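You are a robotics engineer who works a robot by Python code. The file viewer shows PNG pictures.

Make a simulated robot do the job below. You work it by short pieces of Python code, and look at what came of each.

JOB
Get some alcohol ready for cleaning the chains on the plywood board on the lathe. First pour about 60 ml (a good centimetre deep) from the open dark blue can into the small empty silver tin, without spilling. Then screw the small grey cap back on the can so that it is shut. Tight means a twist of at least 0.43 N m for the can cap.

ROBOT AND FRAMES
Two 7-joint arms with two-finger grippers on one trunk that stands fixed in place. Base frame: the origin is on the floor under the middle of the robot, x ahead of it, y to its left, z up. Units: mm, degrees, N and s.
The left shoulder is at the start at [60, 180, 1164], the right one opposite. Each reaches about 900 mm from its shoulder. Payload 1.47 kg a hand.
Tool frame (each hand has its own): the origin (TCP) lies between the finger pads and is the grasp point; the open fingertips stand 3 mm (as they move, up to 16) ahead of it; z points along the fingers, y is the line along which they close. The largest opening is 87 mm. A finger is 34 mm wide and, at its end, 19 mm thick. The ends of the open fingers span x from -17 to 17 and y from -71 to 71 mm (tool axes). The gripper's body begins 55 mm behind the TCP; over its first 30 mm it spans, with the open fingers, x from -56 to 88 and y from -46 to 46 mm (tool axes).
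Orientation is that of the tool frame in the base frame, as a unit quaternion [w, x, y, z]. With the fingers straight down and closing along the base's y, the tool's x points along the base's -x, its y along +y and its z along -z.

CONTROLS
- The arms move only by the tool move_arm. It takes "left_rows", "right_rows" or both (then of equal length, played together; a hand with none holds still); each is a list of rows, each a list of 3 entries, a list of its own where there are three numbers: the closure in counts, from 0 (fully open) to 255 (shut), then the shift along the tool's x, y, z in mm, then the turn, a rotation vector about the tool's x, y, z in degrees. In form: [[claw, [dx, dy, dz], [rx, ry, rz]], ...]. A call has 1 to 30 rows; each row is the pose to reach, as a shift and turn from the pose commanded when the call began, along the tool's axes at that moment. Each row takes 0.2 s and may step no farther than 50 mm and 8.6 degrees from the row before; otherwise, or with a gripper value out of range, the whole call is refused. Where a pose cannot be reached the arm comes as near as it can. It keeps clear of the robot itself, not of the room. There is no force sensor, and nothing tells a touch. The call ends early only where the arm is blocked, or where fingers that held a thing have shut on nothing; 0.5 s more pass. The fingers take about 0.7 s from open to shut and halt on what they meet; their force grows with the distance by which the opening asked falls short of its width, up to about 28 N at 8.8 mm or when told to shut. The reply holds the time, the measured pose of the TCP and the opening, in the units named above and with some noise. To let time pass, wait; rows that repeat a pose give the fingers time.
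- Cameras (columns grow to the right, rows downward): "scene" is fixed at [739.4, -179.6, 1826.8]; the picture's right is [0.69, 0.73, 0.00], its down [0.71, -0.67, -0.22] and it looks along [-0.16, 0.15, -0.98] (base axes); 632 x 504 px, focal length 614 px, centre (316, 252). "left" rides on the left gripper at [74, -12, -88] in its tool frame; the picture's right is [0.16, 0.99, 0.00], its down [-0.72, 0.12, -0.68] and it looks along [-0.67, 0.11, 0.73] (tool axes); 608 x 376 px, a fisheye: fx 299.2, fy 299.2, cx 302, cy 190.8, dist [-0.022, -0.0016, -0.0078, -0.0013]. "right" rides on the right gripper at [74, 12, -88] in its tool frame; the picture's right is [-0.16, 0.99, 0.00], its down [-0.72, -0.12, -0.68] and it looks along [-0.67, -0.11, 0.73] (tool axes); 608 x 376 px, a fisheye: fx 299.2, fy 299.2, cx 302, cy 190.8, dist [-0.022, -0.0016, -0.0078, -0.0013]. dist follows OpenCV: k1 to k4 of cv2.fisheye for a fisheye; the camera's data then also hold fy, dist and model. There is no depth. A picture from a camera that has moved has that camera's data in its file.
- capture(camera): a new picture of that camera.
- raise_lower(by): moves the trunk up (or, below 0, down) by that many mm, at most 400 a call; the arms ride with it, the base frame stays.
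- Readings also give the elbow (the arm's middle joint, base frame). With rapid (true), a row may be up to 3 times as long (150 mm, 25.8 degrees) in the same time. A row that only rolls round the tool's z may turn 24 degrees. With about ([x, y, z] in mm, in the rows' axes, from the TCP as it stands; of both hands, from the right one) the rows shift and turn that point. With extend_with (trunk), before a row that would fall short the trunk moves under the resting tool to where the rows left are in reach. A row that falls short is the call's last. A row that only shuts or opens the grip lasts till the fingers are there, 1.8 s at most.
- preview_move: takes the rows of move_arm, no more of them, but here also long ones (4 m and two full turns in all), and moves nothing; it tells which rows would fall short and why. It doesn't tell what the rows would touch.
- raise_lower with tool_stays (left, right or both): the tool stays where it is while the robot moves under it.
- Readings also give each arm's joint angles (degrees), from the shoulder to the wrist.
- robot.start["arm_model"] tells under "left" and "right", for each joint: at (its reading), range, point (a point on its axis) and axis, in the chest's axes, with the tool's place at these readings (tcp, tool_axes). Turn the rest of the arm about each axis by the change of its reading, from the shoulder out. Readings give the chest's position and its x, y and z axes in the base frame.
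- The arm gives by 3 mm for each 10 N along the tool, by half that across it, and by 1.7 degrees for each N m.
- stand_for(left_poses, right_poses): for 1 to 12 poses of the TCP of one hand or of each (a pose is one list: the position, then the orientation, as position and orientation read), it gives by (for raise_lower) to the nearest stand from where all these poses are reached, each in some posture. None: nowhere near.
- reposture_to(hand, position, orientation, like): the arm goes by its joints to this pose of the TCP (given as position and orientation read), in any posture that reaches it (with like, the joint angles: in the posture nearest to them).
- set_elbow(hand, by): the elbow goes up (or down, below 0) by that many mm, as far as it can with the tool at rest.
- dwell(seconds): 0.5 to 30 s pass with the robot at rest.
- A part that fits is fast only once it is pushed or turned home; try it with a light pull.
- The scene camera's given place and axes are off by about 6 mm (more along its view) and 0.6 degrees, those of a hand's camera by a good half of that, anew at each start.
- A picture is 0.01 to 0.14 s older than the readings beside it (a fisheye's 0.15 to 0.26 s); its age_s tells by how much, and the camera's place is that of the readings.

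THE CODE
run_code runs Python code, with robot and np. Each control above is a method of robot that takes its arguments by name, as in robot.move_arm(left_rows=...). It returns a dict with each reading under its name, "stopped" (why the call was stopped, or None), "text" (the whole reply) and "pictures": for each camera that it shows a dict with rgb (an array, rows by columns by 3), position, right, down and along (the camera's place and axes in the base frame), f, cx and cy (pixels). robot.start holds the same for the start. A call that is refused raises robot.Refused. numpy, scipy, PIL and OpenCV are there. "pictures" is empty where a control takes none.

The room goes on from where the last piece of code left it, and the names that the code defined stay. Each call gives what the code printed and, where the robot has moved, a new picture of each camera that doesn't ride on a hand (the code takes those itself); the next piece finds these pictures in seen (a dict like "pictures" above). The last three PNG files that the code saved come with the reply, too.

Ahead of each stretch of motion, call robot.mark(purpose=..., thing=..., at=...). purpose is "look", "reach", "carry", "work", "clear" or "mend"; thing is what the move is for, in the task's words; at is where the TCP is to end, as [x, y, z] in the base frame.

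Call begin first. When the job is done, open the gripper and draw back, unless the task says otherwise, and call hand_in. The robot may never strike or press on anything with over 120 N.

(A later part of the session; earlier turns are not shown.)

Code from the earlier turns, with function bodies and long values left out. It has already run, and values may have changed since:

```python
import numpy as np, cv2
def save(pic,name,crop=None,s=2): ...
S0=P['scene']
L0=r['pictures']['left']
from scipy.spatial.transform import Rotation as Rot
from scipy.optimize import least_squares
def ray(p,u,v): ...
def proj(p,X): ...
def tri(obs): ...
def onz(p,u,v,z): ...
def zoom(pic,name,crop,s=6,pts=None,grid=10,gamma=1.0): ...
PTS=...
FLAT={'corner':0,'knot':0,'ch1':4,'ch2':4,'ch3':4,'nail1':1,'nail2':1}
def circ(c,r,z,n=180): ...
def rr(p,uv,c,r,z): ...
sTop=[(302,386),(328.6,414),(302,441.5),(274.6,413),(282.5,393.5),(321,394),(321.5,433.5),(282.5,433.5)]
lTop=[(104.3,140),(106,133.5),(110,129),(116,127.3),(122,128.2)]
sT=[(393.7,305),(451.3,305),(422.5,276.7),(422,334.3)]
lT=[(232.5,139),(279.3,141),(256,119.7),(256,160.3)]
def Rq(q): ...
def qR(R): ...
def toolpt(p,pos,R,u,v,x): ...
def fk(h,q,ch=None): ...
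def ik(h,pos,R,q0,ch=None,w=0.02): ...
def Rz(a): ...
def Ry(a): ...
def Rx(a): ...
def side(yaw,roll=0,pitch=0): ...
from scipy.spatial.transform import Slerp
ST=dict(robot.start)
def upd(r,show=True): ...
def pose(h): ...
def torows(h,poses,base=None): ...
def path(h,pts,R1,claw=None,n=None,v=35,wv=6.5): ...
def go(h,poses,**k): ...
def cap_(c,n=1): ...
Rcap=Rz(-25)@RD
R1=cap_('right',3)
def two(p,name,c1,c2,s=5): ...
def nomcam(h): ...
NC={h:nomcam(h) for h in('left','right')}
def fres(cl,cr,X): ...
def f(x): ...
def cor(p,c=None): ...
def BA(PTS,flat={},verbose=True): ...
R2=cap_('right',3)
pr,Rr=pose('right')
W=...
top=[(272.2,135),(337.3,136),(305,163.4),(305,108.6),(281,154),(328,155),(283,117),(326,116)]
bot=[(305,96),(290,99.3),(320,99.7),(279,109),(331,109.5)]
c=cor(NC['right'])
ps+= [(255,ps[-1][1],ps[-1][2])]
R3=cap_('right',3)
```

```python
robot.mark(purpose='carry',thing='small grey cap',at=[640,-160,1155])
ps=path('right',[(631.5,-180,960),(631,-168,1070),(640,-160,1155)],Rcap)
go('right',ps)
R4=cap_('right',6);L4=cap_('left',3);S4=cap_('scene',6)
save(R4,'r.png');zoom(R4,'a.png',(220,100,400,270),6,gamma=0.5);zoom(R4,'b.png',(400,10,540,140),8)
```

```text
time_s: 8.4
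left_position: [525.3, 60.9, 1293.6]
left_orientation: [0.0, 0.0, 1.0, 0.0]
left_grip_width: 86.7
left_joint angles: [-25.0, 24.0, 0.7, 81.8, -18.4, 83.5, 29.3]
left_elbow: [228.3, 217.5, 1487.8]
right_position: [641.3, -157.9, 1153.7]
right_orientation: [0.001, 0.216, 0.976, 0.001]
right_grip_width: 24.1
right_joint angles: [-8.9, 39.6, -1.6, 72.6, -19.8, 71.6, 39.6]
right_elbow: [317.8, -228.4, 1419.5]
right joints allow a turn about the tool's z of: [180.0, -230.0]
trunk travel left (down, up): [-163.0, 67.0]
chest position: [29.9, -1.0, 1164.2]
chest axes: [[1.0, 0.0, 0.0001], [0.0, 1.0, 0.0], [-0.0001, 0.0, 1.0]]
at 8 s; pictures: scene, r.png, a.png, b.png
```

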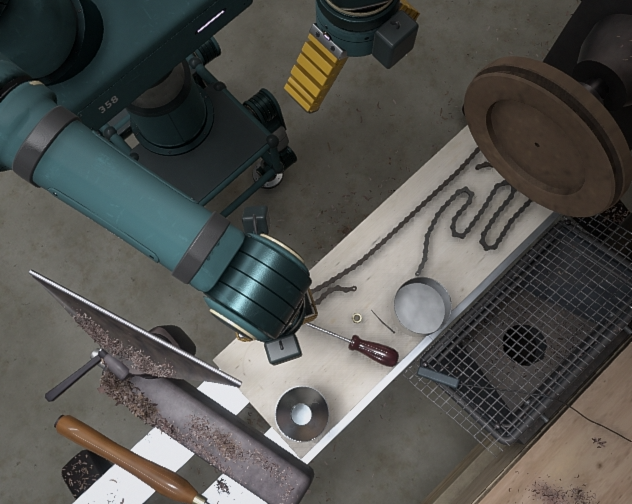

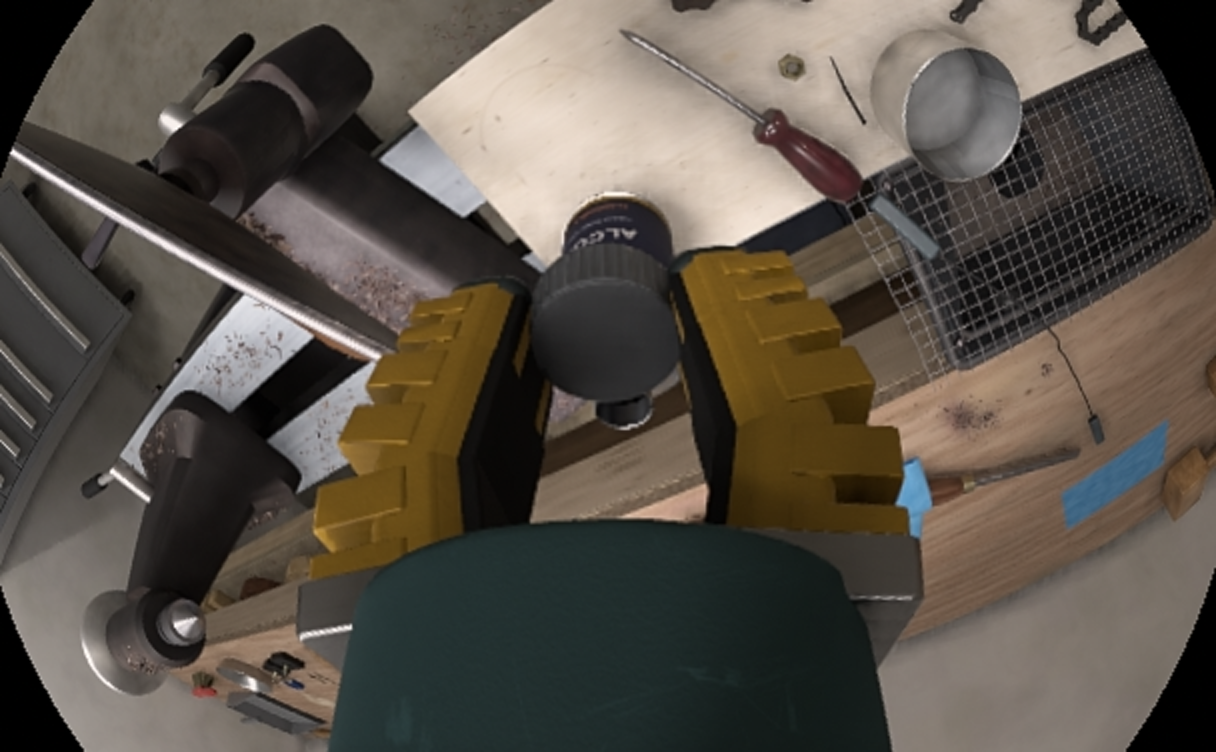

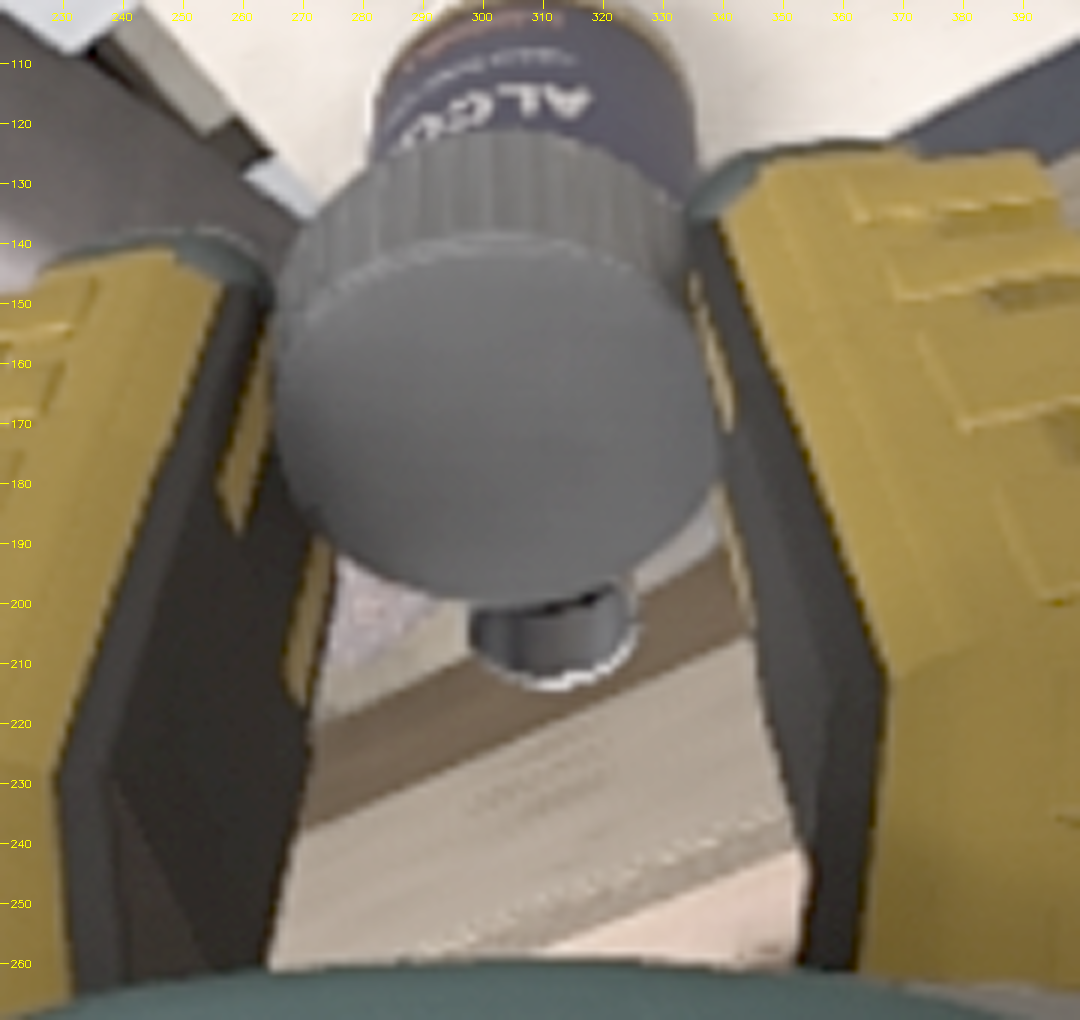

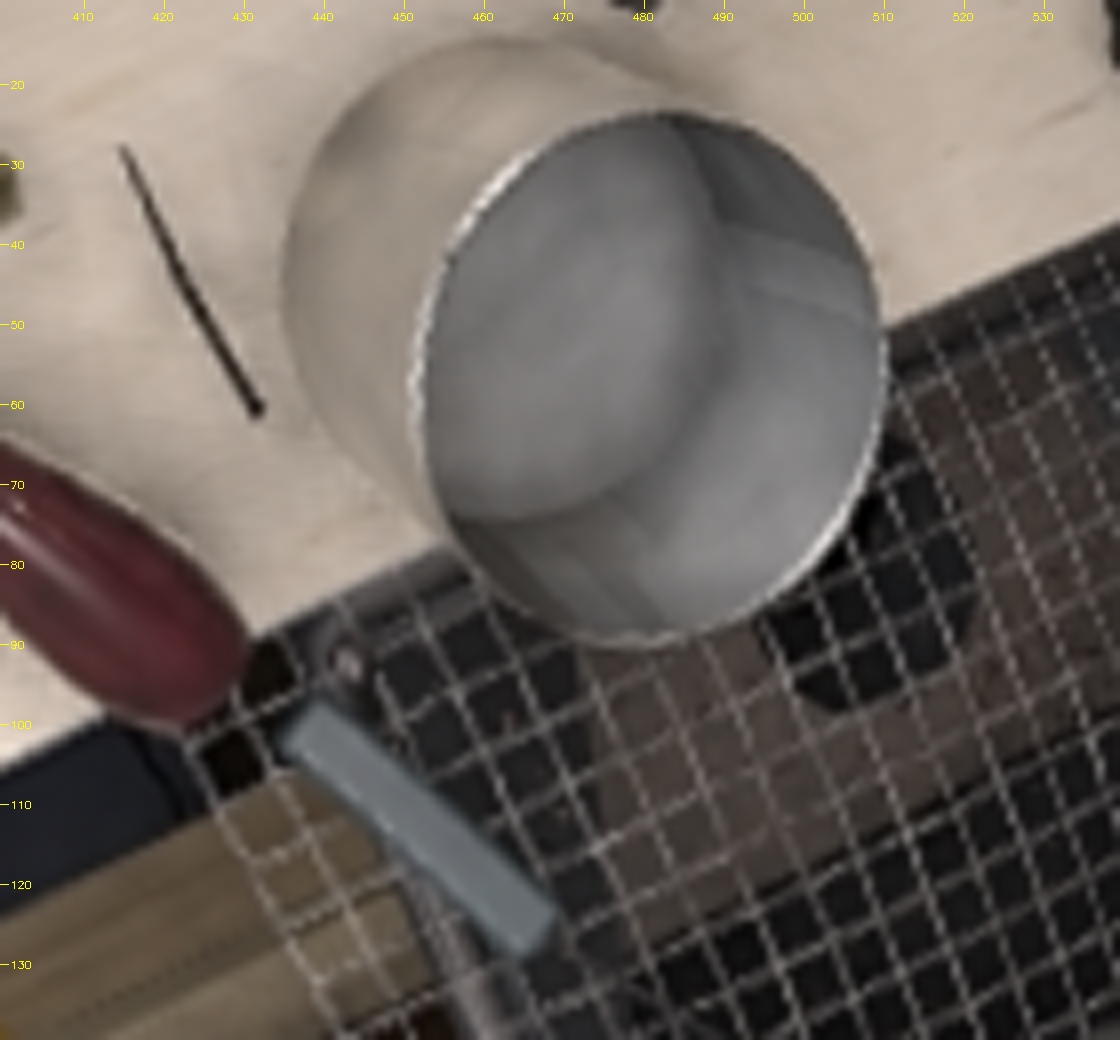

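```python
PTS['nail1'].append((R4,414.8,27.8));PTS['nail2'].append((R4,431.7,61.2));PTS['corner'].append((R4,204.3,55));PTS['nut'].append((R4,395.5,33.3));PTS['sdtip'].append((R4,310,15))
PTS['nail1'].append((R3,568.8,130.7));PTS['nail2'].append((R3,567.8,184));PTS['corner'].append((R3,130.3,176));PTS['nut'].append((R3,543,142))
MIX=0.8;W=BA(PTS,FLAT);zb=W['zb']
r1Top=[(281.2,232),(357.8,230),(320,206.3),(296,213.5),(346,213),(284,222),(355,221)]
r1Bot=[(316,134.3),(300,138.5),(332,138),(291,147),(341.5,147)]
r2Bot=[(350,217),(325,222),(305,236)]
f=lambda x:np.r_[rr(S0,sTop,x[:2],x[2],x[3]),rr(L0,lTop,x[:2],x[2],x[3]),rr(R1,r1Top,x[:2],x[2],x[3]),rr(R1,r1Bot,x[:2],x[2],zb),rr(R2,r2Bot,x[:2],x[2],zb)]
s=least_squares(f,[750,-220,35,1020]);print('can',s.x.round(1),s.fun.round(1));can=s.x
sM=[(290.3,413.6),(312.3,413.6),(301.3,402.3),(301.3,425.3)]
r4M=[(297.3,203),(326,202),(312,214.5),(301,210.5),(322.5,210)]
s=least_squares(lambda x:np.r_[rr(S0,sM,x[:2],x[2],x[3]),rr(R4,r4M,x[:2],x[2],x[3])],[740,-218,13,1045]);print('mouth',s.x.round(1),s.fun.round(1));mouth=s.x
s=least_squares(lambda x:np.r_[rr(R1,[(320.5,247),(310,250),(331,250),(304.5,257),(335.7,257)],mouth[:2],x[0],x[1])],[13,1035]);print('neck base',s.x.round(1),s.fun.round(1))
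r1T=[(477.5,102),(538.7,90),(514,61.5),(503,133),(488,75),(531,115)]
r4T=[(451,57),(510.5,55),(482,23.3),(479,90),(462,32.5),(503,78)]
s=least_squares(lambda x:np.r_[rr(S0,sT,x[:2],x[2],x[3]),rr(L0,lT,x[:2],x[2],x[3]),rr(R1,r1T,x[:2],x[2],x[3]),rr(R4,r4T,x[:2],x[2],x[3])],[750,15,42,950]);print('tin',s.x.round(1),s.fun.round(1));tin=s.x
s=least_squares(lambda x:np.r_[rr(R4,[(462,74.5),(472,72.5),(480,68),(488.5,35),(484,25.5)],tin[:2],tin[2]-.5,x[0])],[900]);print('tin floor',s.x.round(1),s.fun.round(1))
s=least_squares(lambda x:np.r_[rr(R4,[(434.7,46),(440,28),(450,18),(463,14.3),(437,60)],tin[:2],x[0],zb)],[42]);print('tin foot r',s.x.round(1),s.fun.round(1))
HAND=np.array([[x,y,z] for x in(-17,17) for y,z in((71,-16),(-71,-16),(58,3),(-58,3))]+[[x,y,z] for x in(70,100) for y in(-26,2) for z in(-78,-112)]+[[-56,y,z] for y in(-14,14) for z in(-70,-115)])
q0=np.array(ST['left_joint angles'])
for yaw,back,z in((-22,110,1020),):
    R=side(yaw);p=np.r_[can[:2],z]-back*R[:,2]
    q1,e=ik('left',p,R,[-25,65,0,95,0,-70,160]);print(p,q1.round(),e)
    for t in np.linspace(0,1,11):
        pp,RR,J,_=fk('left',q0+(q1-q0)*t);H=HAND@RR.T+pp
        print(round(t,1),pp.round(),RR[:,2].round(2),'wr',J[5].round(),'el',J[3].round(),H.min(0).round(),H.max(0).round())
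```

```text
43.158944506967956 {'scene': array([-1.51, -1.69, -9.48,  0.23, -0.54,  0.29]), 'left': array([-2.78,  0.13,  4.43, -0.18, -0.26,  0.04]), 'right': array([-0.15, -0.91, -4.38, -0.18, -0.36,  0.08])} board 896.3 2.8
cap [ 631.8 -182.4  910.6] [0.8 0.6 2.8] [0.3, 0.9, 0.3, 1.0, 0.8]
nut [693.5 -66.1 899.9] [1.  0.7 2.7] [0.1, 0.2, 0.7, 0.7, 1.9, 1.1]
corner [ 588.9 -268.6  897.4] [0.6 0.8 2.7] [0.0, 0.3, 0.1, 1.3, 0.4, 1.2, 0.3]
ch1 [657.5 -37.6 900.7] [0.9 0.7 2.9] [0.1, 0.3, 0.4, 0.1]
ch2 [708.4  50.1 899.6] [1.1 1.  2.9] [0.2, 0.8, 0.3, 0.3]
ch3 [652.4 244.6 898.9] [1.4 1.5 3.3] [0.1, 0.2, 0.9]
sdtip [ 624.3 -140.9  903.5] [0.8 0.5 2.9] [0.2, 0.6, 0.7, 0.5, 0.5, 2.6]
nail1 [699.8 -40.9 897. ] [1.  0.7 2.7] [0.3, 0.1, 0.6, 0.6, 1.6, 0.9]
nail2 [748.4 -40.4 898.8] [1.1 0.8 2.7] [0.3, 0.6, 0.8, 0.8, 2.2, 1.0]
bowl [ 702.6  225.5 1109.8] [1.7 1.6 3.3] [0.1, 0.1]
rest [ 663.4 -244.2 1089.8] [1.1 1.1 2.9] [0.0, 0.0]
knot [ 627.7 -228.2  896. ] [0.8 0.9 3. ] [0.2, 0.3, 0.4]
can [ 739.6 -218.5   35.7 1008. ] [-0.5 -1.2 -0.7  0.4  0.8 -0.7 -0.2  0.   2.4  1.   0.6 -0.1 -0.7 -0.9  0.3  1.7 -0.5  0.9  0.2  0.7  1.3  0.7  1.  -0.7 -0.2 -1.2 -2.1 -2.5]
mouth [ 739.4 -216.7   13.4 1055.7] [ 1.  -0.6  0.2  0.5 -0.8  0.2  0.6 -0.9 -0.2]
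neck base [  13.4 1033.5] [ 0.5  0.5 -1.3  1.3 -0.9]
tin [749.5  11.2  42.2 945.3] [ 0.8 -1.3  0.3 -0.   0.2 -1.8  0.4  0.8  1.2 -2.1  1.  -2.   2.4 -3.3 -2.4  3.9 -0.4  0.8 -2.6  4.1]
tin floor [901.3] [-0.9 -0.6  0.4  0.3  0.9]
tin foot r [40.5] [-0.8 -1.5 -0.4  1.3  1.4]
[ 637.62299346 -177.32453943 1020.        ] [-27.  70.   2.  99.   7. -72. 158.] 0.0012001564178902567
0.0 [ 526.   60. 1294.] [ 0. -0. -1.] wr [ 526.   60. 1486.] el [ 225.  215. 1489.] [ 426.  -11. 1291.] [ 582.  131. 1409.]
0.1 [ 562.    8. 1251.] [ 0.12 -0.13 -0.98] wr [ 540.   33. 1441.] el [ 247.  199. 1478.] [ 451.  -62. 1238.] [ 611.   83. 1372.]
0.2 [ 592.  -41. 1213.] [ 0.23 -0.26 -0.94] wr [ 549.    8. 1393.] el [ 268.  183. 1465.] [ 476. -106. 1189.] [ 632.   32. 1331.]
0.3 [ 617.  -86. 1179.] [ 0.33 -0.37 -0.87] wr [ 553.  -15. 1345.] el [ 288.  167. 1451.] [ 500. -140. 1146.] [ 662.    1. 1287.]
0.4 [ 636. -125. 1148.] [ 0.43 -0.47 -0.77] wr [ 552.  -35. 1296.] el [ 306.  150. 1434.] [ 522. -177. 1108.] [ 685.  -23. 1261.]
0.5 [ 650. -156. 1121.] [ 0.53 -0.53 -0.66] wr [ 547.  -54. 1248.] el [ 322.  134. 1416.] [ 542. -202. 1074.] [ 700.  -46. 1242.]
0.6 [ 659. -178. 1097.] [ 0.63 -0.57 -0.53] wr [ 538.  -69. 1199.] el [ 337.  118. 1396.] [ 557. -215. 1047.] [ 707.  -66. 1225.]
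0.7 [ 663. -191. 1075.] [ 0.72 -0.56 -0.4 ] wr [ 524.  -83. 1152.] el [ 349.  102. 1375.] [ 565. -230. 1028.] [ 707.  -81. 1205.]
0.8 [ 661. -194. 1055.] [ 0.81 -0.53 -0.27] wr [ 506.  -93. 1106.] el [ 360.   87. 1352.] [ 563. -244. 1014.] [ 698.  -96. 1182.]
0.9 [ 653. -189. 1036.] [ 0.88 -0.46 -0.13] wr [ 484. -100. 1062.] el [ 369.   72. 1329.] [ 545. -247.  988.] [ 684. -110. 1154.]
1.0 [ 638. -177. 1020.] [ 0.93 -0.37  0.  ] wr [ 459. -105. 1020.] el [ 376.   58. 1304.] [ 526. -237.  964.] [ 662. -106. 1120.]
at 8 s; pictures: none, as the robot has not moved
```

```python
qr=np.array(ST['right_joint angles']);pr,Rr,Jr,_=fk('right',qr)
def armpts(p,R,J,open_=True):
    H=HAND.copy().astype(float)
    if not open_: H[:8,1]*=0.65
    A=[np.r_[x,5] for x in H@R.T+p]
    A+=[np.r_[J[5]+(p-J[5])*t,40] for t in np.linspace(0,.8,6)]+[np.r_[J[5]+(J[3]-J[5])*t,40+15*t] for t in np.linspace(0,1,10)]+[np.r_[p,20]]
    return np.array(A)
def gap(A,B): return (np.linalg.norm(A[:,None,:3]-B[None,:,:3],axis=2)-A[:,None,3]-B[None,:,3]).min()
AR=armpts(pr,Rr,Jr,False)
for yaw,p in((-12,(590,-30,1030)),(-15,(580,-50,1020)),(-18,(540,-80,1020)),(-20,(500,-110,1010)),(-10,(600,-40,1010))):
    R=side(yaw);p=np.array(p,float)
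    q1,e=ik('left',p,R,[-15,60,5,105,0,-75,160]);g=[]
    for t in np.linspace(0,1,21):
        pp,RR,J,_=fk('left',q0+(q1-q0)*t);g.append(gap(armpts(pp,RR,J),AR))
    print(yaw,p,q1.round(),round(e,1),round(min(g)),J[3].round())
print(tri([(cor(R4),*(np.array([388,357])/2)),(cor(S0),240.5,383)]))
zoom(R1,'a.png',(60,60,300,270),5,gamma=.6,pts=proj(cor(R1),np.array([onz(cor(S0),u,v,z) for z in (935,950) for u,v in np.linspace((170,384),(304,470),30)])))
```

```text
-12 [ 590.  -30. 1030.] [-15.  59.   4. 122.   6. -88. 157.] 0.0 -4 [ 381.  149. 1337.]
-15 [ 580.  -50. 1020.] [-16.  62.   4. 122.   4. -89. 157.] 0.0 -3 [ 385.  138. 1328.]
-18 [ 540.  -80. 1020.] [-19.  63.   6. 126.   5. -93. 156.] 0.0 -18 [ 382.  117. 1328.]
-20 [ 500. -110. 1010.] [-22.  67.   8. 128.   8. -98. 155.] 0.0 -16 [ 381.   88. 1315.]
-10 [ 600.  -40. 1010.] [-15.  64.   4. 118.   8. -89. 157.] 0.0 -3 [ 390.  136. 1316.]
(array([ 653. , -251. , 1083.6]), [11.5, 11.5])
at 8 s; pictures: a.png
```

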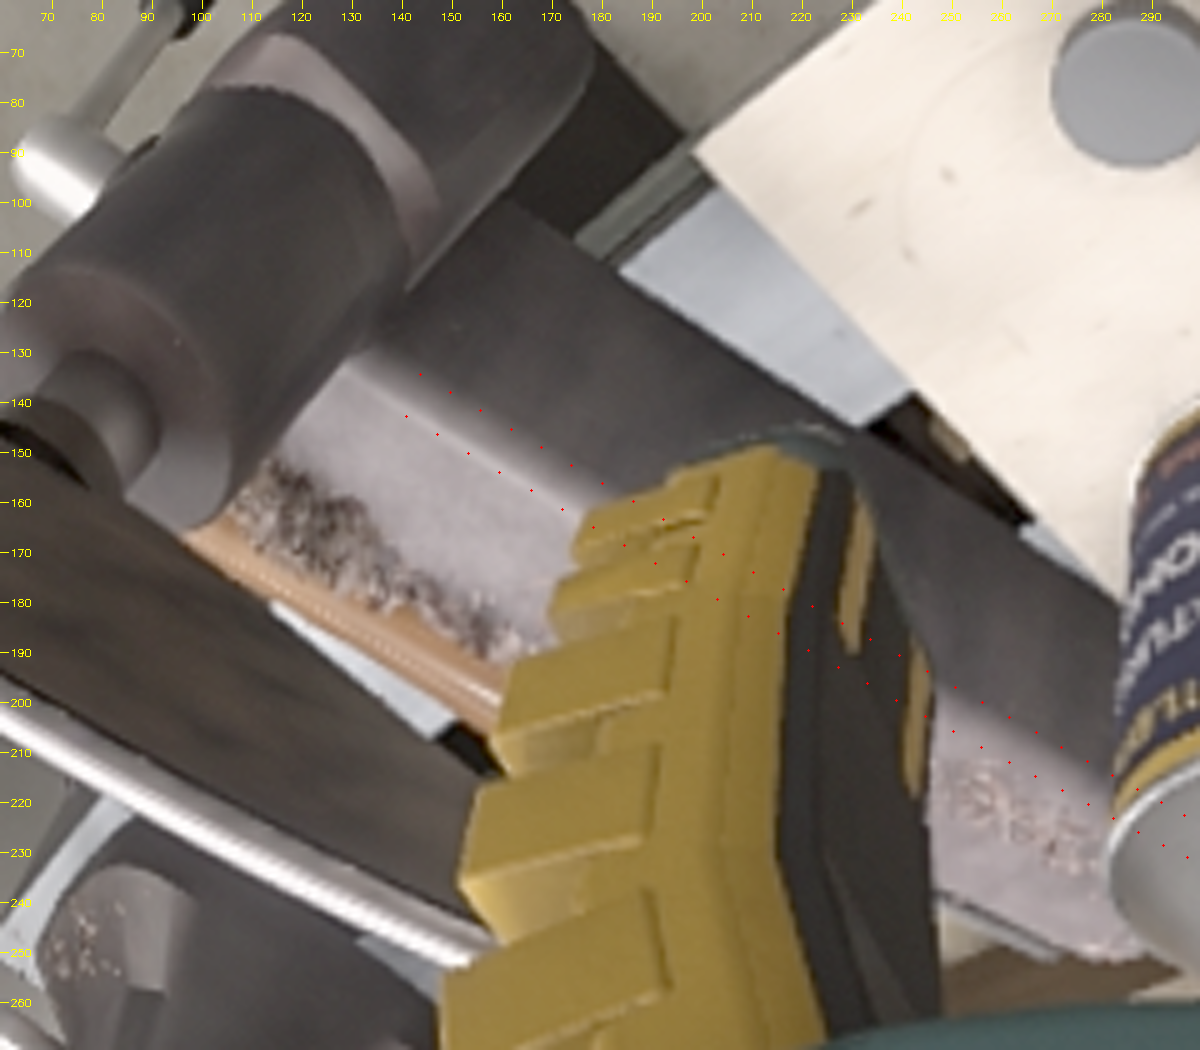

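```python
def bowlgap(A):
    rad=np.hypot(A[:,0]-702,A[:,2]-1110)-122;dy=np.maximum(210-A[:,1],0)
    return (np.hypot(np.maximum(rad,0),dy)-A[:,3]).min()
for yaw,p,j3 in((-5,(600,20,1020),4),(0,(600,30,1020),4),(0,(600,10,1010),-10),(0,(610,0,1010),-20),(-5,(600,0,1010),-10),(0,(600,30,1020),20),(0,(600,0,1010),20)):
    R=side(yaw);p=np.array(p,float)
    q1,e=ik('left',p,R,[-10+j3*.7,60,j3,115,0,-85,160-j3*.7]);g=[];b=[];tr=[]
    for t in np.linspace(0,1,21):
        pp,RR,J,_=fk('left',q0+(q1-q0)*t);A=armpts(pp,RR,J);g.append(gap(A,AR));b.append(bowlgap(A));tr.append(pp)
    print(yaw,p,q1.round(),round(e,1),round(min(g)),round(min(b)),J[3].round(),tr[int(np.argmin(g))].round())
```

```text
-5 [ 600.   20. 1020.] [ -8.  60.   6. 123.   6. -91. 155.] 0.0 5 113 [ 389.  183. 1324.] [ 640.  -65. 1107.]
0 [ 600.   30. 1020.] [ -8.  60.   7. 122.  11. -93. 155.] 0.0 1 105 [ 390.  181. 1322.] [ 641.  -71. 1110.]
0 [ 600.   10. 1010.] [-20.  63.  -3. 120.  18. -91. 163.] 0.0 -3 126 [ 381.  118. 1329.] [ 622.  -71. 1140.]
0 [ 610.    0. 1010.] [-27.  64. -10. 117.  23. -88. 169.] 0.0 -5 135 [ 368.   80. 1335.] [ 649.  -98. 1078.]
-5 [ 600.    0. 1010.] [-20.  62.  -4. 120.  13. -90. 164.] 0.0 -3 134 [ 380.  119. 1331.] [ 622.  -65. 1138.]
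0 [ 600.   30. 1020.] [  4.  63.  19. 122.   5. -95. 143.] 0.0 2 105 [ 399.  234. 1289.] [ 628.  -56. 1134.]
0 [ 600.    0. 1010.] [  1.  66.  20. 119.   7. -96. 142.] 0.0 -2 134 [ 408.  211. 1274.] [ 628.  -73. 1133.]
at 8 s; pictures: none, as the robot has not moved
```

```python
def simpath(h,poses,q):
    out=[]
    for c,p,R in poses:
        q,e=ik(h,p,R,q);out.append(q)
    return out
for yaw,pitch,p in((-10,30,(590,20,1080)),(-15,35,(590,10,1080)),(-15,40,(580,10,1090)),(-18,35,(560,0,1070)),(-15,35,(560,20,1070))):
    R=side(yaw,0,pitch);p=np.array(p,float)
    q1,e=ik('left',p,R,[-15,45,4,110,0,-40,160]);g=[];b=[];tr=[]
    for t in np.linspace(0,1,21):
        pp,RR,J,_=fk('left',q0+(q1-q0)*t);A=armpts(pp,RR,J);g.append(gap(A,AR));b.append(bowlgap(A));tr.append(pp)
    print(yaw,pitch,p,q1.round(),round(e,1),round(min(g)),round(min(b)),J[3].round(),tr[int(np.argmin(g))].round())
    R2_=side(-20);p2=np.r_[can[:2],1000]-85*R2_[:,2]
    sl=Slerp([0,1],Rot.from_matrix([R,R2_]))
    ps=[(0,p+(p2-p)*np.array([t,t,1-(1-t)**2.5]),sl(1-(1-t)**2).as_matrix()) for t in np.linspace(.1,1,10)]
    qs=simpath('left',ps,q1)
    print('   ',[round(gap(armpts(*fk('left',q)[:3]),AR)) for q in qs],qs[-1].round())
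```

```text
-10 30 [ 590.   20. 1080.] [-23.  36.  -5. 125.  26. -40. 150.] 0.0 1 111 [ 285.  184. 1452.] [ 585.  -55. 1151.]
    [97, 97, 101, 97, 88, 81, 76, 67, 58, 49] [-27.  75.   1.  92.  10. -70. 157.]
-15 35 [ 590.   10. 1080.] [-26.  35.  -9. 123.  24. -30. 150.] 0.0 3 121 [ 277.  179. 1459.] [ 579.  -49. 1154.]
    [94, 96, 99, 91, 83, 78, 74, 66, 58, 49] [-28.  75.   0.  92.  10. -70. 158.]
-15 40 [ 580.   10. 1090.] [-35.  33. -18. 123.  29. -21. 149.] 0.0 5 121 [ 254.  161. 1474.] [ 569.  -50. 1153.]
    [93, 95, 98, 91, 84, 79, 75, 67, 58, 49] [-32.  75.  -4.  92.  12. -69. 162.]
-18 35 [ 560.    0. 1070.] [-25.  34.  -6. 128.  21. -34. 151.] 0.0 10 133 [ 276.  184. 1460.] [ 567.  -55. 1134.]
    [106, 102, 102, 102, 94, 87, 80, 70, 60, 49] [-28.  75.   1.  92.  10. -70. 158.]
-15 35 [ 560.   20. 1070.] [-24.  33.  -6. 129.  22. -35. 151.] 0.0 14 114 [ 273.  192. 1461.] [ 567.  -45. 1144.]
    [118, 115, 111, 109, 99, 90, 83, 71, 60, 49] [-27.  75.   1.  92.  10. -70. 157.]
at 8 s; pictures: none, as the robot has not moved
```

```python
from scipy.optimize import minimize
def armpts(p,R,J,open_=True,h='left'):
    H=HAND.copy().astype(float)
    if h=='right': H[:,1]*=-1
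    if not open_: H[:8,1]*=0.65
    A=[np.r_[x,5] for x in H@R.T+p]
    A+=[np.r_[J[5]+(p-J[5])*t,40] for t in np.linspace(0,.8,6)]+[np.r_[J[5]+(J[3]-J[5])*t,40+15*t] for t in np.linspace(0,1,10)]+[np.r_[p,20]]
    return np.array(A)
AR=armpts(pr,Rr,Jr,False,'right')
Rg=side(-20);p2=np.r_[can[:2],1000]-85*Rg[:,2]
def ev(q1,v=False):
    g=[];b=[];tr=[]
    for t in np.linspace(0,1,11):
        pp,RR,J,_=fk('left',q0+(q1-q0)*t);A=armpts(pp,RR,J);g.append(gap(A,AR));b.append(bowlgap(A));tr.append(pp)
    tr=np.array(tr+[p2]);Ln=np.linalg.norm(np.diff(tr,axis=0),axis=1).sum()
    ang=np.degrees(np.linalg.norm(Rot.from_matrix(RR.T@Rg).as_rotvec()))
    if v: print(tr.round(),np.round(g),min(b),Ln,ang,RR.round(2),J[3].round())
    return Ln+0.7*ang+max(0,42-min(g))**2+max(0,60-min(b))**2+max(0,q1[5]+35)**2+.1*(q1[2]-2)**2+max(0,1030-pp[2])**2*.1+max(0,q1[6]-160)**2+max(0,abs(q1[4])-25)**2
s=minimize(ev,[-10,45,2,120,0,-50,150],method='Powell',options=dict(maxfev=1500,xtol=.1,ftol=1e-3))
qm=s.x;print(qm.round(1));ev(qm,True)
```

```text
[-11.7  37.5   4.3 127.2 -21.3 -38.  135.5]
[[ 526.   60. 1294.]
 [ 547.   43. 1256.]
 [ 565.   27. 1221.]
 [ 577.   12. 1189.]
 [ 586.   -3. 1160.]
 [ 590.  -17. 1136.]
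 [ 589.  -28. 1115.]
 [ 585.  -38. 1098.]
 [ 577.  -45. 1086.]
 [ 566.  -50. 1079.]
 [ 552.  -51. 1076.]
 [ 660. -189. 1000.]] [86. 60. 45. 42. 48. 42. 41. 41. 43. 50. 65.] 122.06277358757828 467.881702408411 47.42447171212562 [[-0.08 -0.74  0.67]
 [-0.61 -0.5  -0.62]
 [ 0.79 -0.46 -0.41]] [ 305.  220. 1433.]
at 8 s; pictures: none, as the robot has not moved
```

```python
pm,Rm,_,_=fk('left',qm)
robot.mark(purpose='reach',thing='dark blue can',at=[737,-217,975])
upd(robot.reposture_to(hand='left',position=[float(x) for x in pm],orientation=qR(Rm),like=[float(x) for x in qm]))
L5=cap_('left',3);R5=cap_('right',3);save(L5,'l.png');save(R5,'r.png')
```

```text
time_s: 11.9
left_position: [550.7, -50.1, 1074.0]
left_orientation: [0.058, 0.677, -0.496, 0.54]
left_grip_width: 86.7
left_joint angles: [-12.0, 37.4, 4.3, 127.3, -20.4, -38.1, 135.0]
left_elbow: [305.2, 218.0, 1435.3]
right_position: [641.3, -158.1, 1153.2]
right_orientation: [0.001, 0.216, 0.976, 0.001]
right_grip_width: 24.1
right_joint angles: [-8.9, 39.6, -1.6, 72.7, -19.8, 71.5, 39.6]
right_elbow: [318.3, -233.2, 1418.3]
trunk travel left (down, up): [-163.0, 67.0]
chest position: [30.0, -1.0, 1164.1]
chest axes: [[1.0, 0.0, 0.0], [0.0, 1.0, 0.0], [0.0, 0.0, 1.0]]
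at 12 s; pictures: scene, l.png, r.png
```

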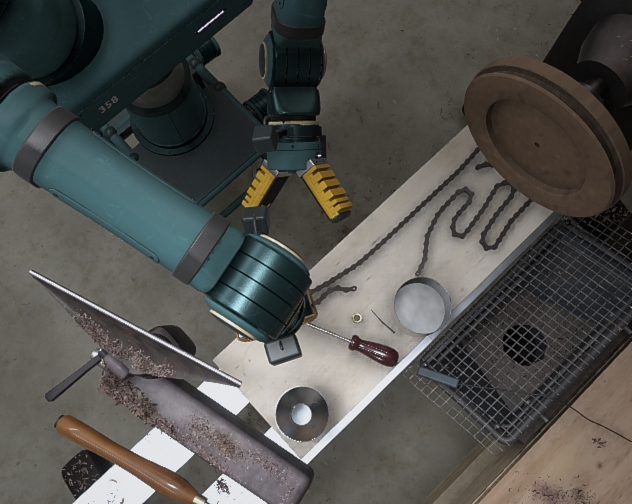

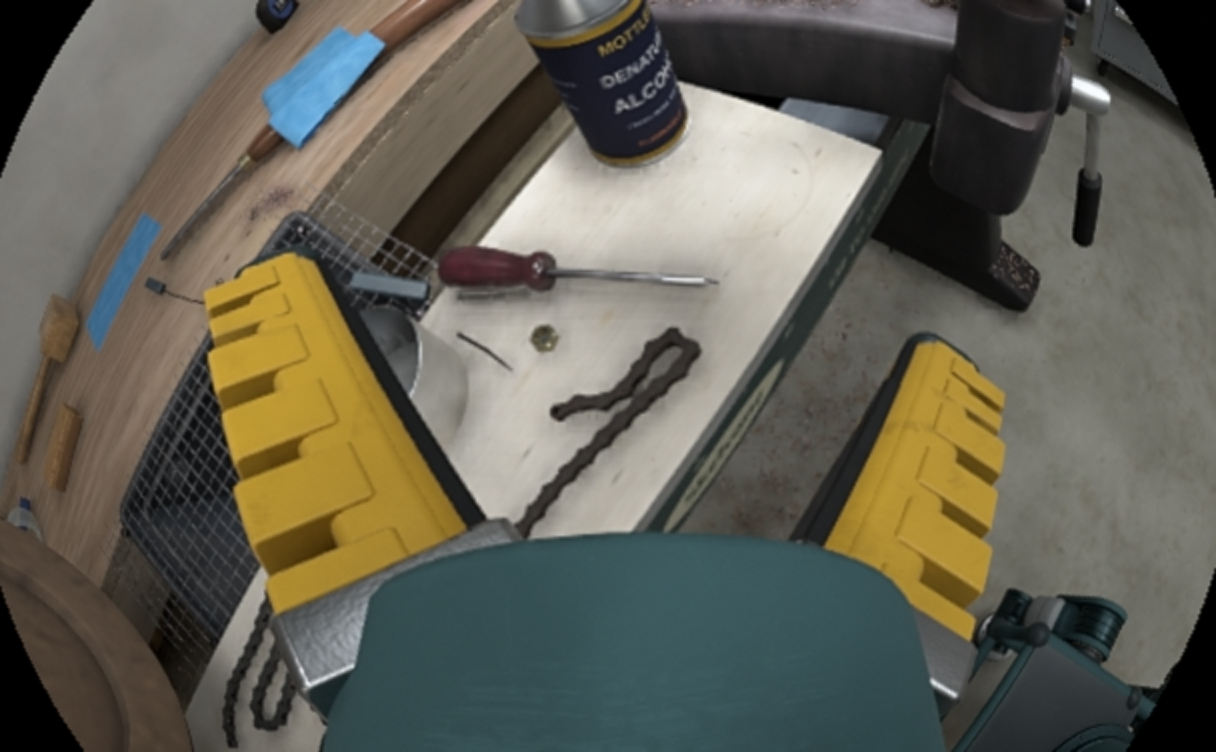

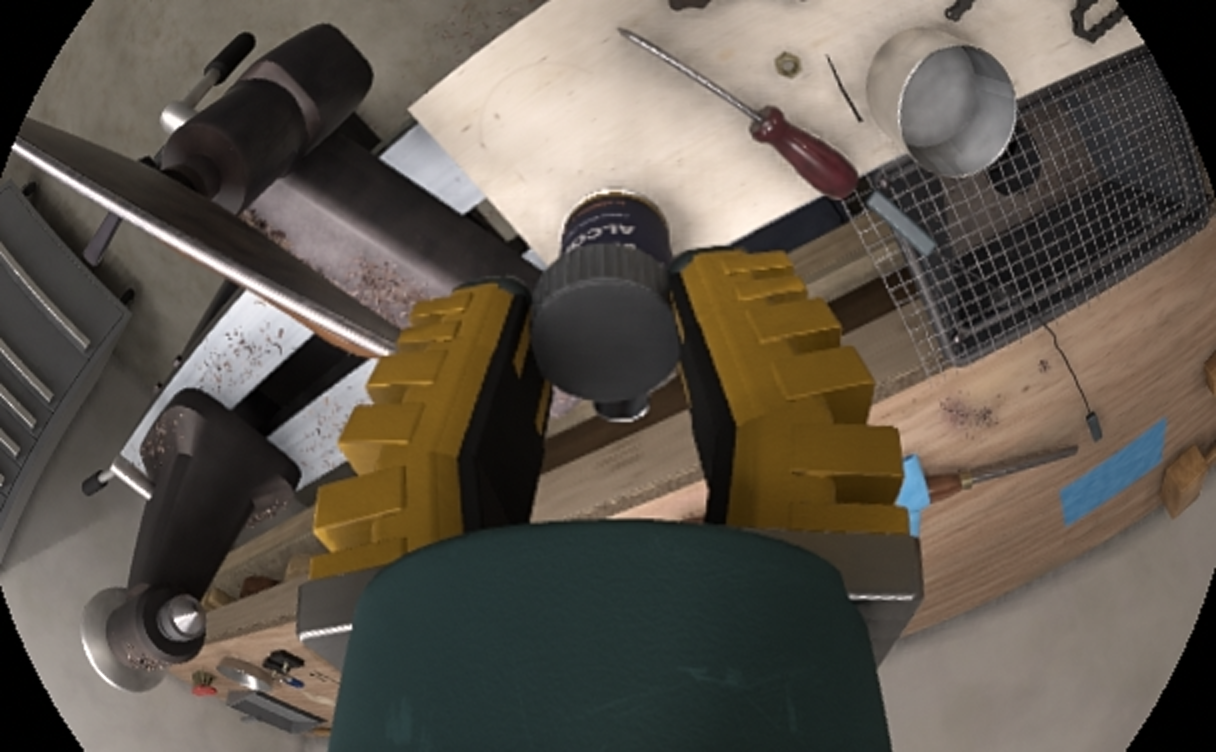

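```python
def settle(t=0.5): upd(robot.dwell(seconds=t),False)
def brief():
    for h in('left','right'): print(h,ST[h+'_position'],ST[h+'_orientation'],ST[h+'_grip_width'],ST[h+'_joint angles'],ST[h+'_elbow'])
    print('t',ST['time_s'],'stopped',ST['stopped'],ST['chest position'])
settle();brief()
L5=cap_('left',3);R5=cap_('right',6);S5=cap_('scene',6)
zoom(L5,'a.png',(210,50,450,220),5);zoom(R5,'b.png',(290,0,530,110),5);zoom(R5,'c.png',(190,40,350,220),6,gamma=.6)
```

```text
left [550.8, -50.2, 1074.2] [0.058, 0.676, -0.498, 0.54] 86.7 [-12.0, 37.4, 4.4, 127.3, -20.4, -38.0, 135.0] [305.2, 218.0, 1435.3]
right [641.2, -158.0, 1153.2] [0.001, 0.216, 0.976, 0.001] 24.1 [-8.9, 39.6, -1.6, 72.7, -19.8, 71.5, 39.6] [318.3, -233.2, 1418.3]
t 12.4 stopped None [30.0, -1.0, 1164.1]
at 12 s; pictures: scene, a.png, b.png, c.png
```

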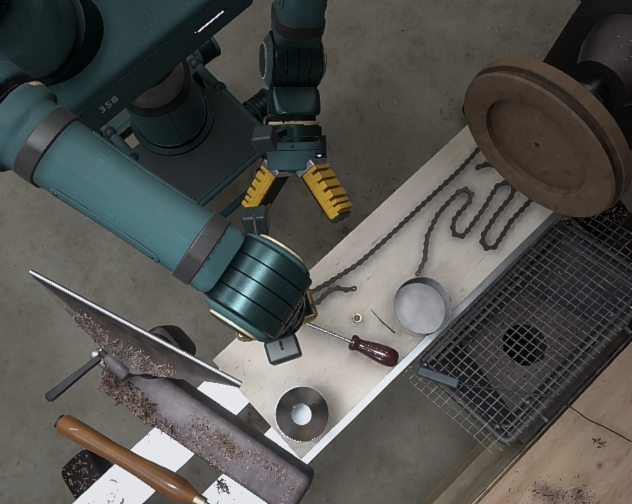

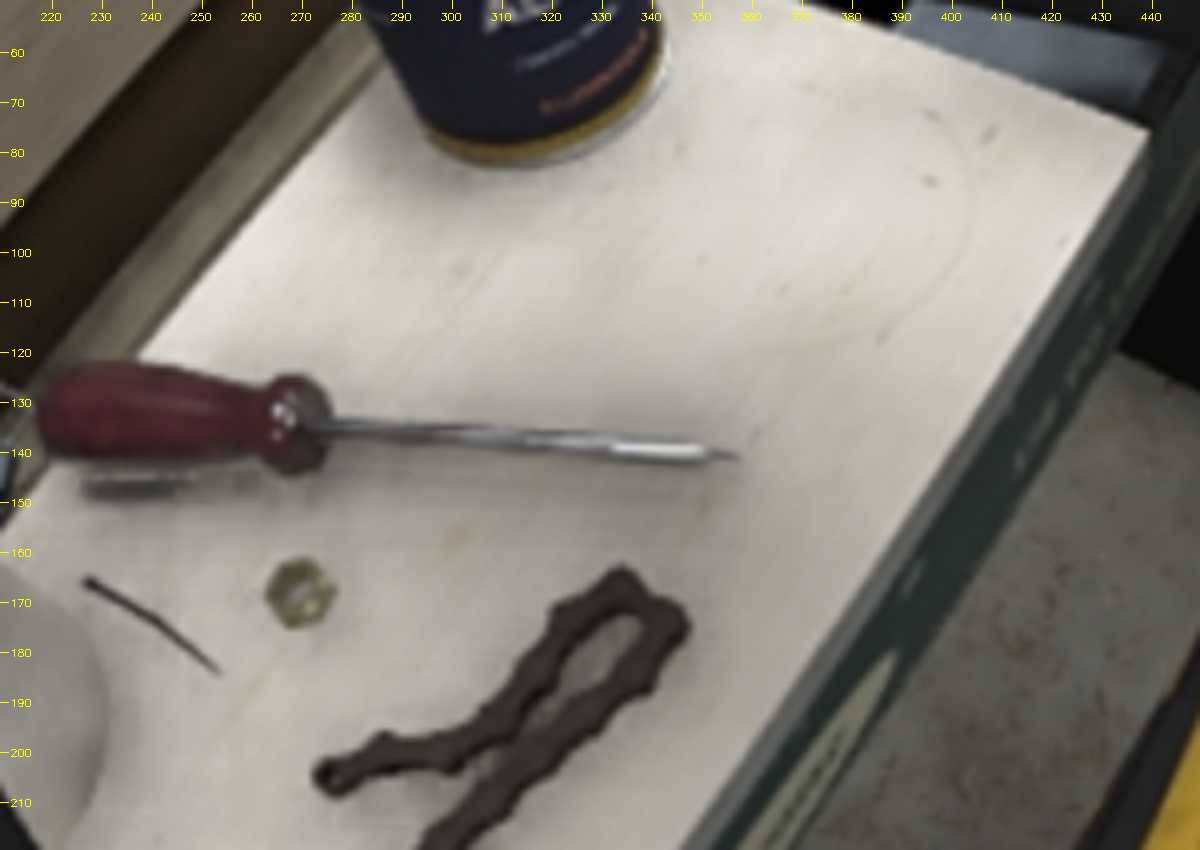

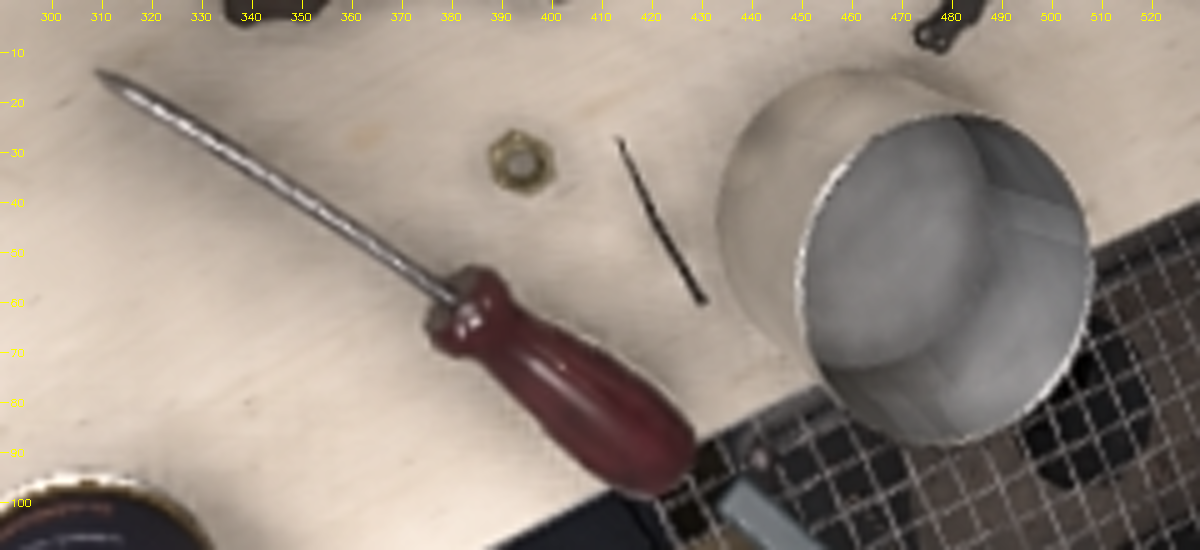

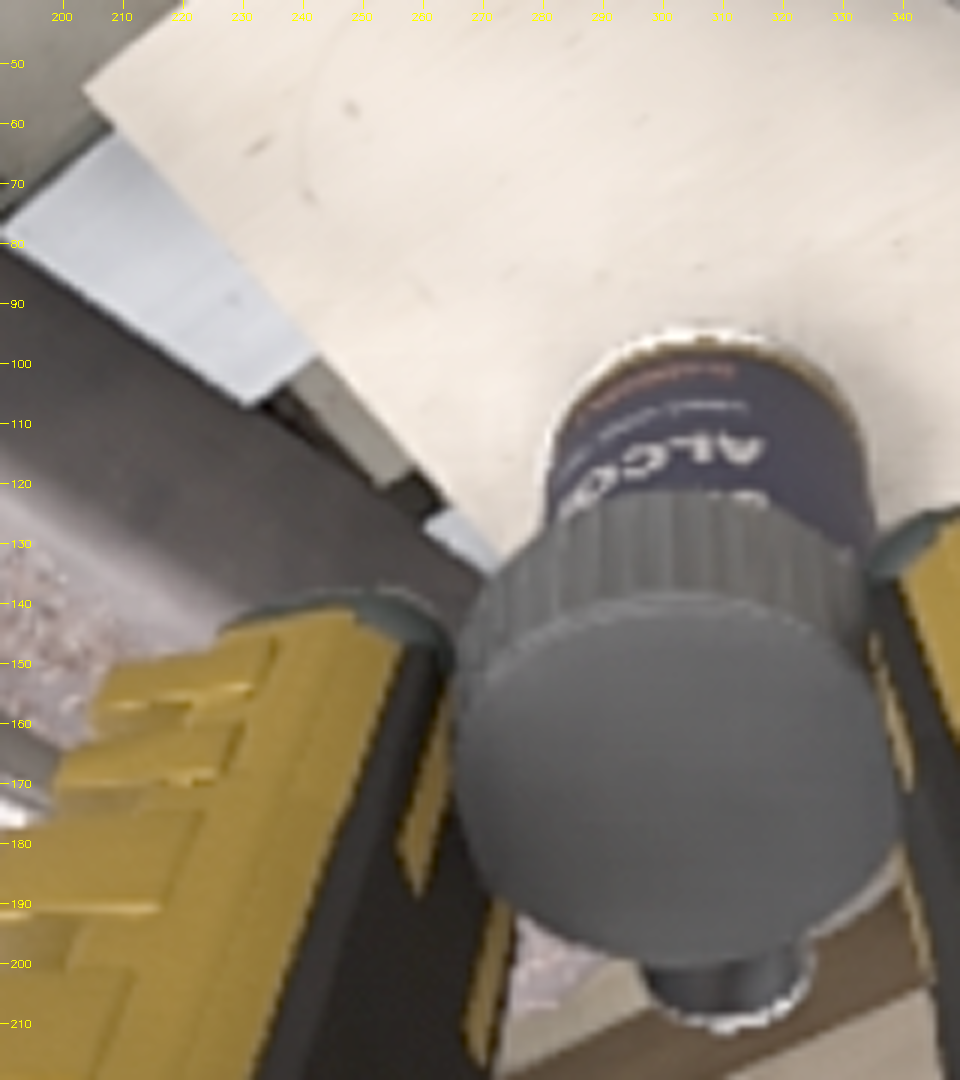

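```python
for k in PTS: PTS[k]=[o for o in PTS[k] if not any(o[0] is x for x in(R1,R2,R4))]
for k,uv in dict(corner=(439.5,75.6),knot=(395.7,85.6),sdtip=(358,140.7),nut=(269.8,168.2),nail1=(253.7,184.2),nail2=(226.7,165.8),ch1=(275.5,205)).items(): PTS[k].append((L5,*uv))
for k,uv in dict(corner=(202.9,54.2),knot=(248,57.4),sdtip=(308.6,13.6),nut=(393.7,31.9),nail1=(413,27),nail2=(430,59.7),ch2=(476.2,6.7)).items(): PTS[k].append((R5,*uv))
for MIX in (0,1,0.7): W=BA(PTS,FLAT,MIX==0.7)
zb=W['zb']
r5Bot=[(307,93.8),(293,97.5),(321,97),(283,108),(331,106.5)]
l5Bot=[(296,78),(305,82.5),(316,83.6),(330,79.5),(340,71),(344,63)]
s=least_squares(lambda x:np.r_[rr(S0,sTop,x[:2],x[2],x[3]),rr(L0,lTop,x[:2],x[2],x[3]),rr(R5,r5Bot,x[:2],x[2],zb),rr(L5,l5Bot,x[:2],x[2],zb)],[750,-220,35,1020]);print('can',s.x.round(1),s.fun.round(1));can=s.x
r5M=[(296.3,200),(325.3,199),(311,211.3),(300,207.3),(321.5,206.7)]
s=least_squares(lambda x:np.r_[rr(S0,sM,x[:2],x[2],x[3]),rr(R5,r5M,x[:2],x[2],x[3])],[740,-218,13,1045]);print('mouth',s.x.round(1),s.fun.round(1));mouth=s.x
r5T=[(448.8,56),(508.3,53),(481,22),(477,88.4),(459.5,31.3),(501,76.3)]
s=least_squares(lambda x:np.r_[rr(S0,sT,x[:2],x[2],x[3]),rr(L0,lT,x[:2],x[2],x[3]),rr(R5,r5T,x[:2],x[2],x[3])],[750,15,42,950]);print('tin',s.x.round(1),s.fun.round(1));tin=s.x
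pl,Rl=pose('left');Rg=side(-20);p2=np.r_[can[:2],985]-75*Rg[:,2]
sl=Slerp([0,1],Rot.from_matrix([Rl,Rg]));ps=[]
for t in np.linspace(0,1,11)[1:]:
    s_=0.5*t+0.5*(3*t*t-2*t**3)
    ps.append((0,pl+(p2-pl)*np.array([s_**1.3,1-(1-s_)**1.3,1-(1-s_)**2]),sl(1-(1-s_)**1.3).as_matrix()))
qs=simpath('left',ps,ST['left_joint angles']);print([round(gap(armpts(*fk('left',q)[:3]),AR)) for q in qs],qs[-1].round(),p2)
print(robot.preview_move(left_rows=torows('left',ps+[(0,np.r_[can[:2],977],Rg)]))['text'])
```

```text
27.525787786642343 {'scene': array([ -0.46,  -1.49, -13.46,   0.43,  -0.57,   0.13]), 'left': array([-3.2 ,  2.15,  1.64, -0.03,  0.02,  0.  ]), 'right': array([-0.76,  0.97, -7.29, -0.1 ,  0.09,  0.19])} board 900.6 1.4
cap [ 631.1 -180.   911.7] [1.1 0.7 1.8] [0.1, 0.2, 0.1]
20.609427595966878 {'scene': array([-0.87, -1.58, -6.16,  0.28, -0.51,  0.19]), 'left': array([-3.11, -1.46,  5.92, -0.23, -0.04, -0.03]), 'right': array([-0.53, -2.58, -2.97, -0.25, -0.1 ,  0.13])} board 895.8 1.3
cap [ 632.1 -180.2  907.8] [1.  0.7 1.7] [0.1, 0.3, 0.2]
21.198833247641986 {'scene': array([-0.74, -1.58, -8.34,  0.32, -0.53,  0.17]), 'left': array([-3.14, -0.35,  4.63, -0.17, -0.02, -0.02]), 'right': array([-0.61, -1.49, -4.27, -0.21, -0.04,  0.15])} board 897.2 1.3
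cap [ 631.8 -180.1  909. ] [1.  0.7 1.7] [0.1, 0.2, 0.2]
nut [693.2 -64.7 900.1] [1.  0.5 1.4] [0.3, 0.2, 0.1, 0.3, 0.3]
corner [ 588.7 -266.9  897.6] [0.7 0.7 1.1] [0.3, 0.4, 0.1, 0.3, 0.5, 0.6]
ch1 [657.3 -35.5 902.1] [1.1 0.6 1.6] [0.2, 0.7, 0.3, 0.6]
ch2 [707.6  52.  901. ] [1.1 0.8 1.6] [0.2, 0.5, 0.2, 0.2]
ch3 [651.1 245.8 900.2] [1.4 1.3 2. ] [0.3, 0.1, 0.5]
sdtip [ 623.8 -138.2  904.4] [0.9 0.6 1.6] [0.7, 0.7, 0.2, 0.5, 0.5]
nail1 [699.3 -39.6 897.6] [1.  0.5 1.3] [0.1, 0.3, 0.2, 0.4, 0.4]
nail2 [747.9 -38.6 899.4] [1.1 0.5 1.4] [0.4, 0.8, 0.8, 0.5, 0.2]
bowl [ 701.7  226.9 1109.7] [1.7 1.4 2.2] [0.0, 0.0]
rest [ 663.5 -242.4 1089.4] [1.1 1.1 1.8] [0.1, 0.1]
knot [ 627.9 -226.6  896.9] [0.9 0.8 1.6] [0.1, 0.2, 0.1, 0.3]
can [ 738.7 -216.8   35.5 1009.6] [-0.8 -0.3 -0.3 -0.3  0.1 -0.2  0.7 -0.2  0.7 -0.1  0.2  0.2  0.2 -0.5 -0.7 -0.2 -1.2 -0.2  0.2 -0.4  0.7  1.4  0.7  0.4]
mouth [ 738.9 -215.7   13.5 1051.3] [ 0.   0.2  0.3  0.2 -0.2 -0.2  0.6 -0.4 -0.7]
tin [747.8  12.2  42.  946.8] [-0.3 -0.1  0.   0.3 -0.8 -1.   0.3  0.8  0.6  0.2  0.3 -0.7  0.1  0.3]
[68, 71, 78, 89, 88, 81, 72, 65, 60, 56] [-16.  79.  16.  88.   2. -70. 145.] [ 668.25699408 -191.19585719  985.        ]
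every row is in reach
at 12 s; pictures: scene
```

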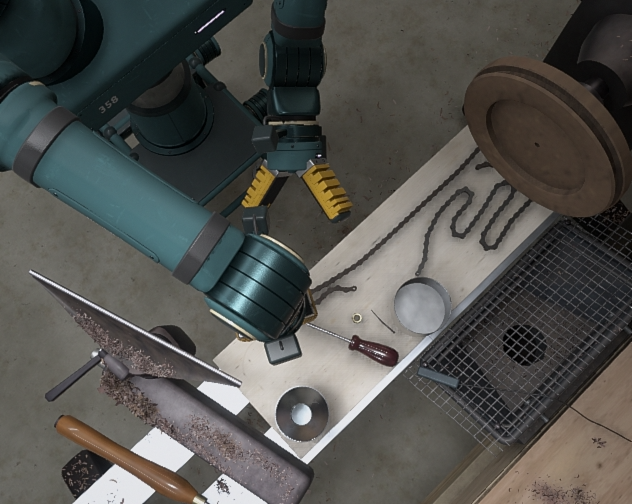

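```python
C0=np.array([738.8,-216.3]);pg=np.r_[C0,976]-2*Rg[:,2]
ps=[]
for t in np.linspace(0,1,10)[1:]:
    s_=t**1.25
    ps.append((0,pl+(p2-pl)*np.array([s_**1.3,1-(1-s_)**1.3,1-(1-s_)**2]),sl(1-(1-s_)**1.2).as_matrix()))
for t in(.3,.55,.77,.92,1): ps.append((0,p2+(pg-p2)*t,Rg))
go('left',ps);settle()
L6=cap_('left',3);R6=cap_('right',3)
zoom(L6,'l.png',(0,0,608,376),2,grid=50,pts=proj(cor(L6),np.r_[circ(C0,35.5,1009.6),circ(C0,34.7,993)]));save(R6,'r.png')
```

```text
time_s: 15.7
left_position: [735.8, -217.6, 978.1]
left_orientation: [0.124, 0.696, -0.123, 0.696]
left_grip_width: 86.7
left_joint angles: [-17.2, 86.6, 15.5, 67.1, 1.2, -56.9, 145.1]
left_elbow: [404.9, 65.7, 1189.7]
right_position: [641.2, -158.1, 1153.3]
right_orientation: [0.001, 0.216, 0.976, 0.001]
right_grip_width: 24.1
right_joint angles: [-8.9, 39.6, -1.6, 72.7, -19.8, 71.4, 39.6]
right_elbow: [316.8, -227.3, 1417.8]
left joints allow a turn about the tool's z of: [360.0, -80.0]
trunk travel left (down, up): [-163.0, 67.0]
chest position: [30.6, 0.3, 1165.3]
chest axes: [[1.0, 0.0, 0.0001], [0.0, 1.0, 0.0], [-0.0001, 0.0, 1.0]]
at 16 s; pictures: scene, l.png, r.png
```

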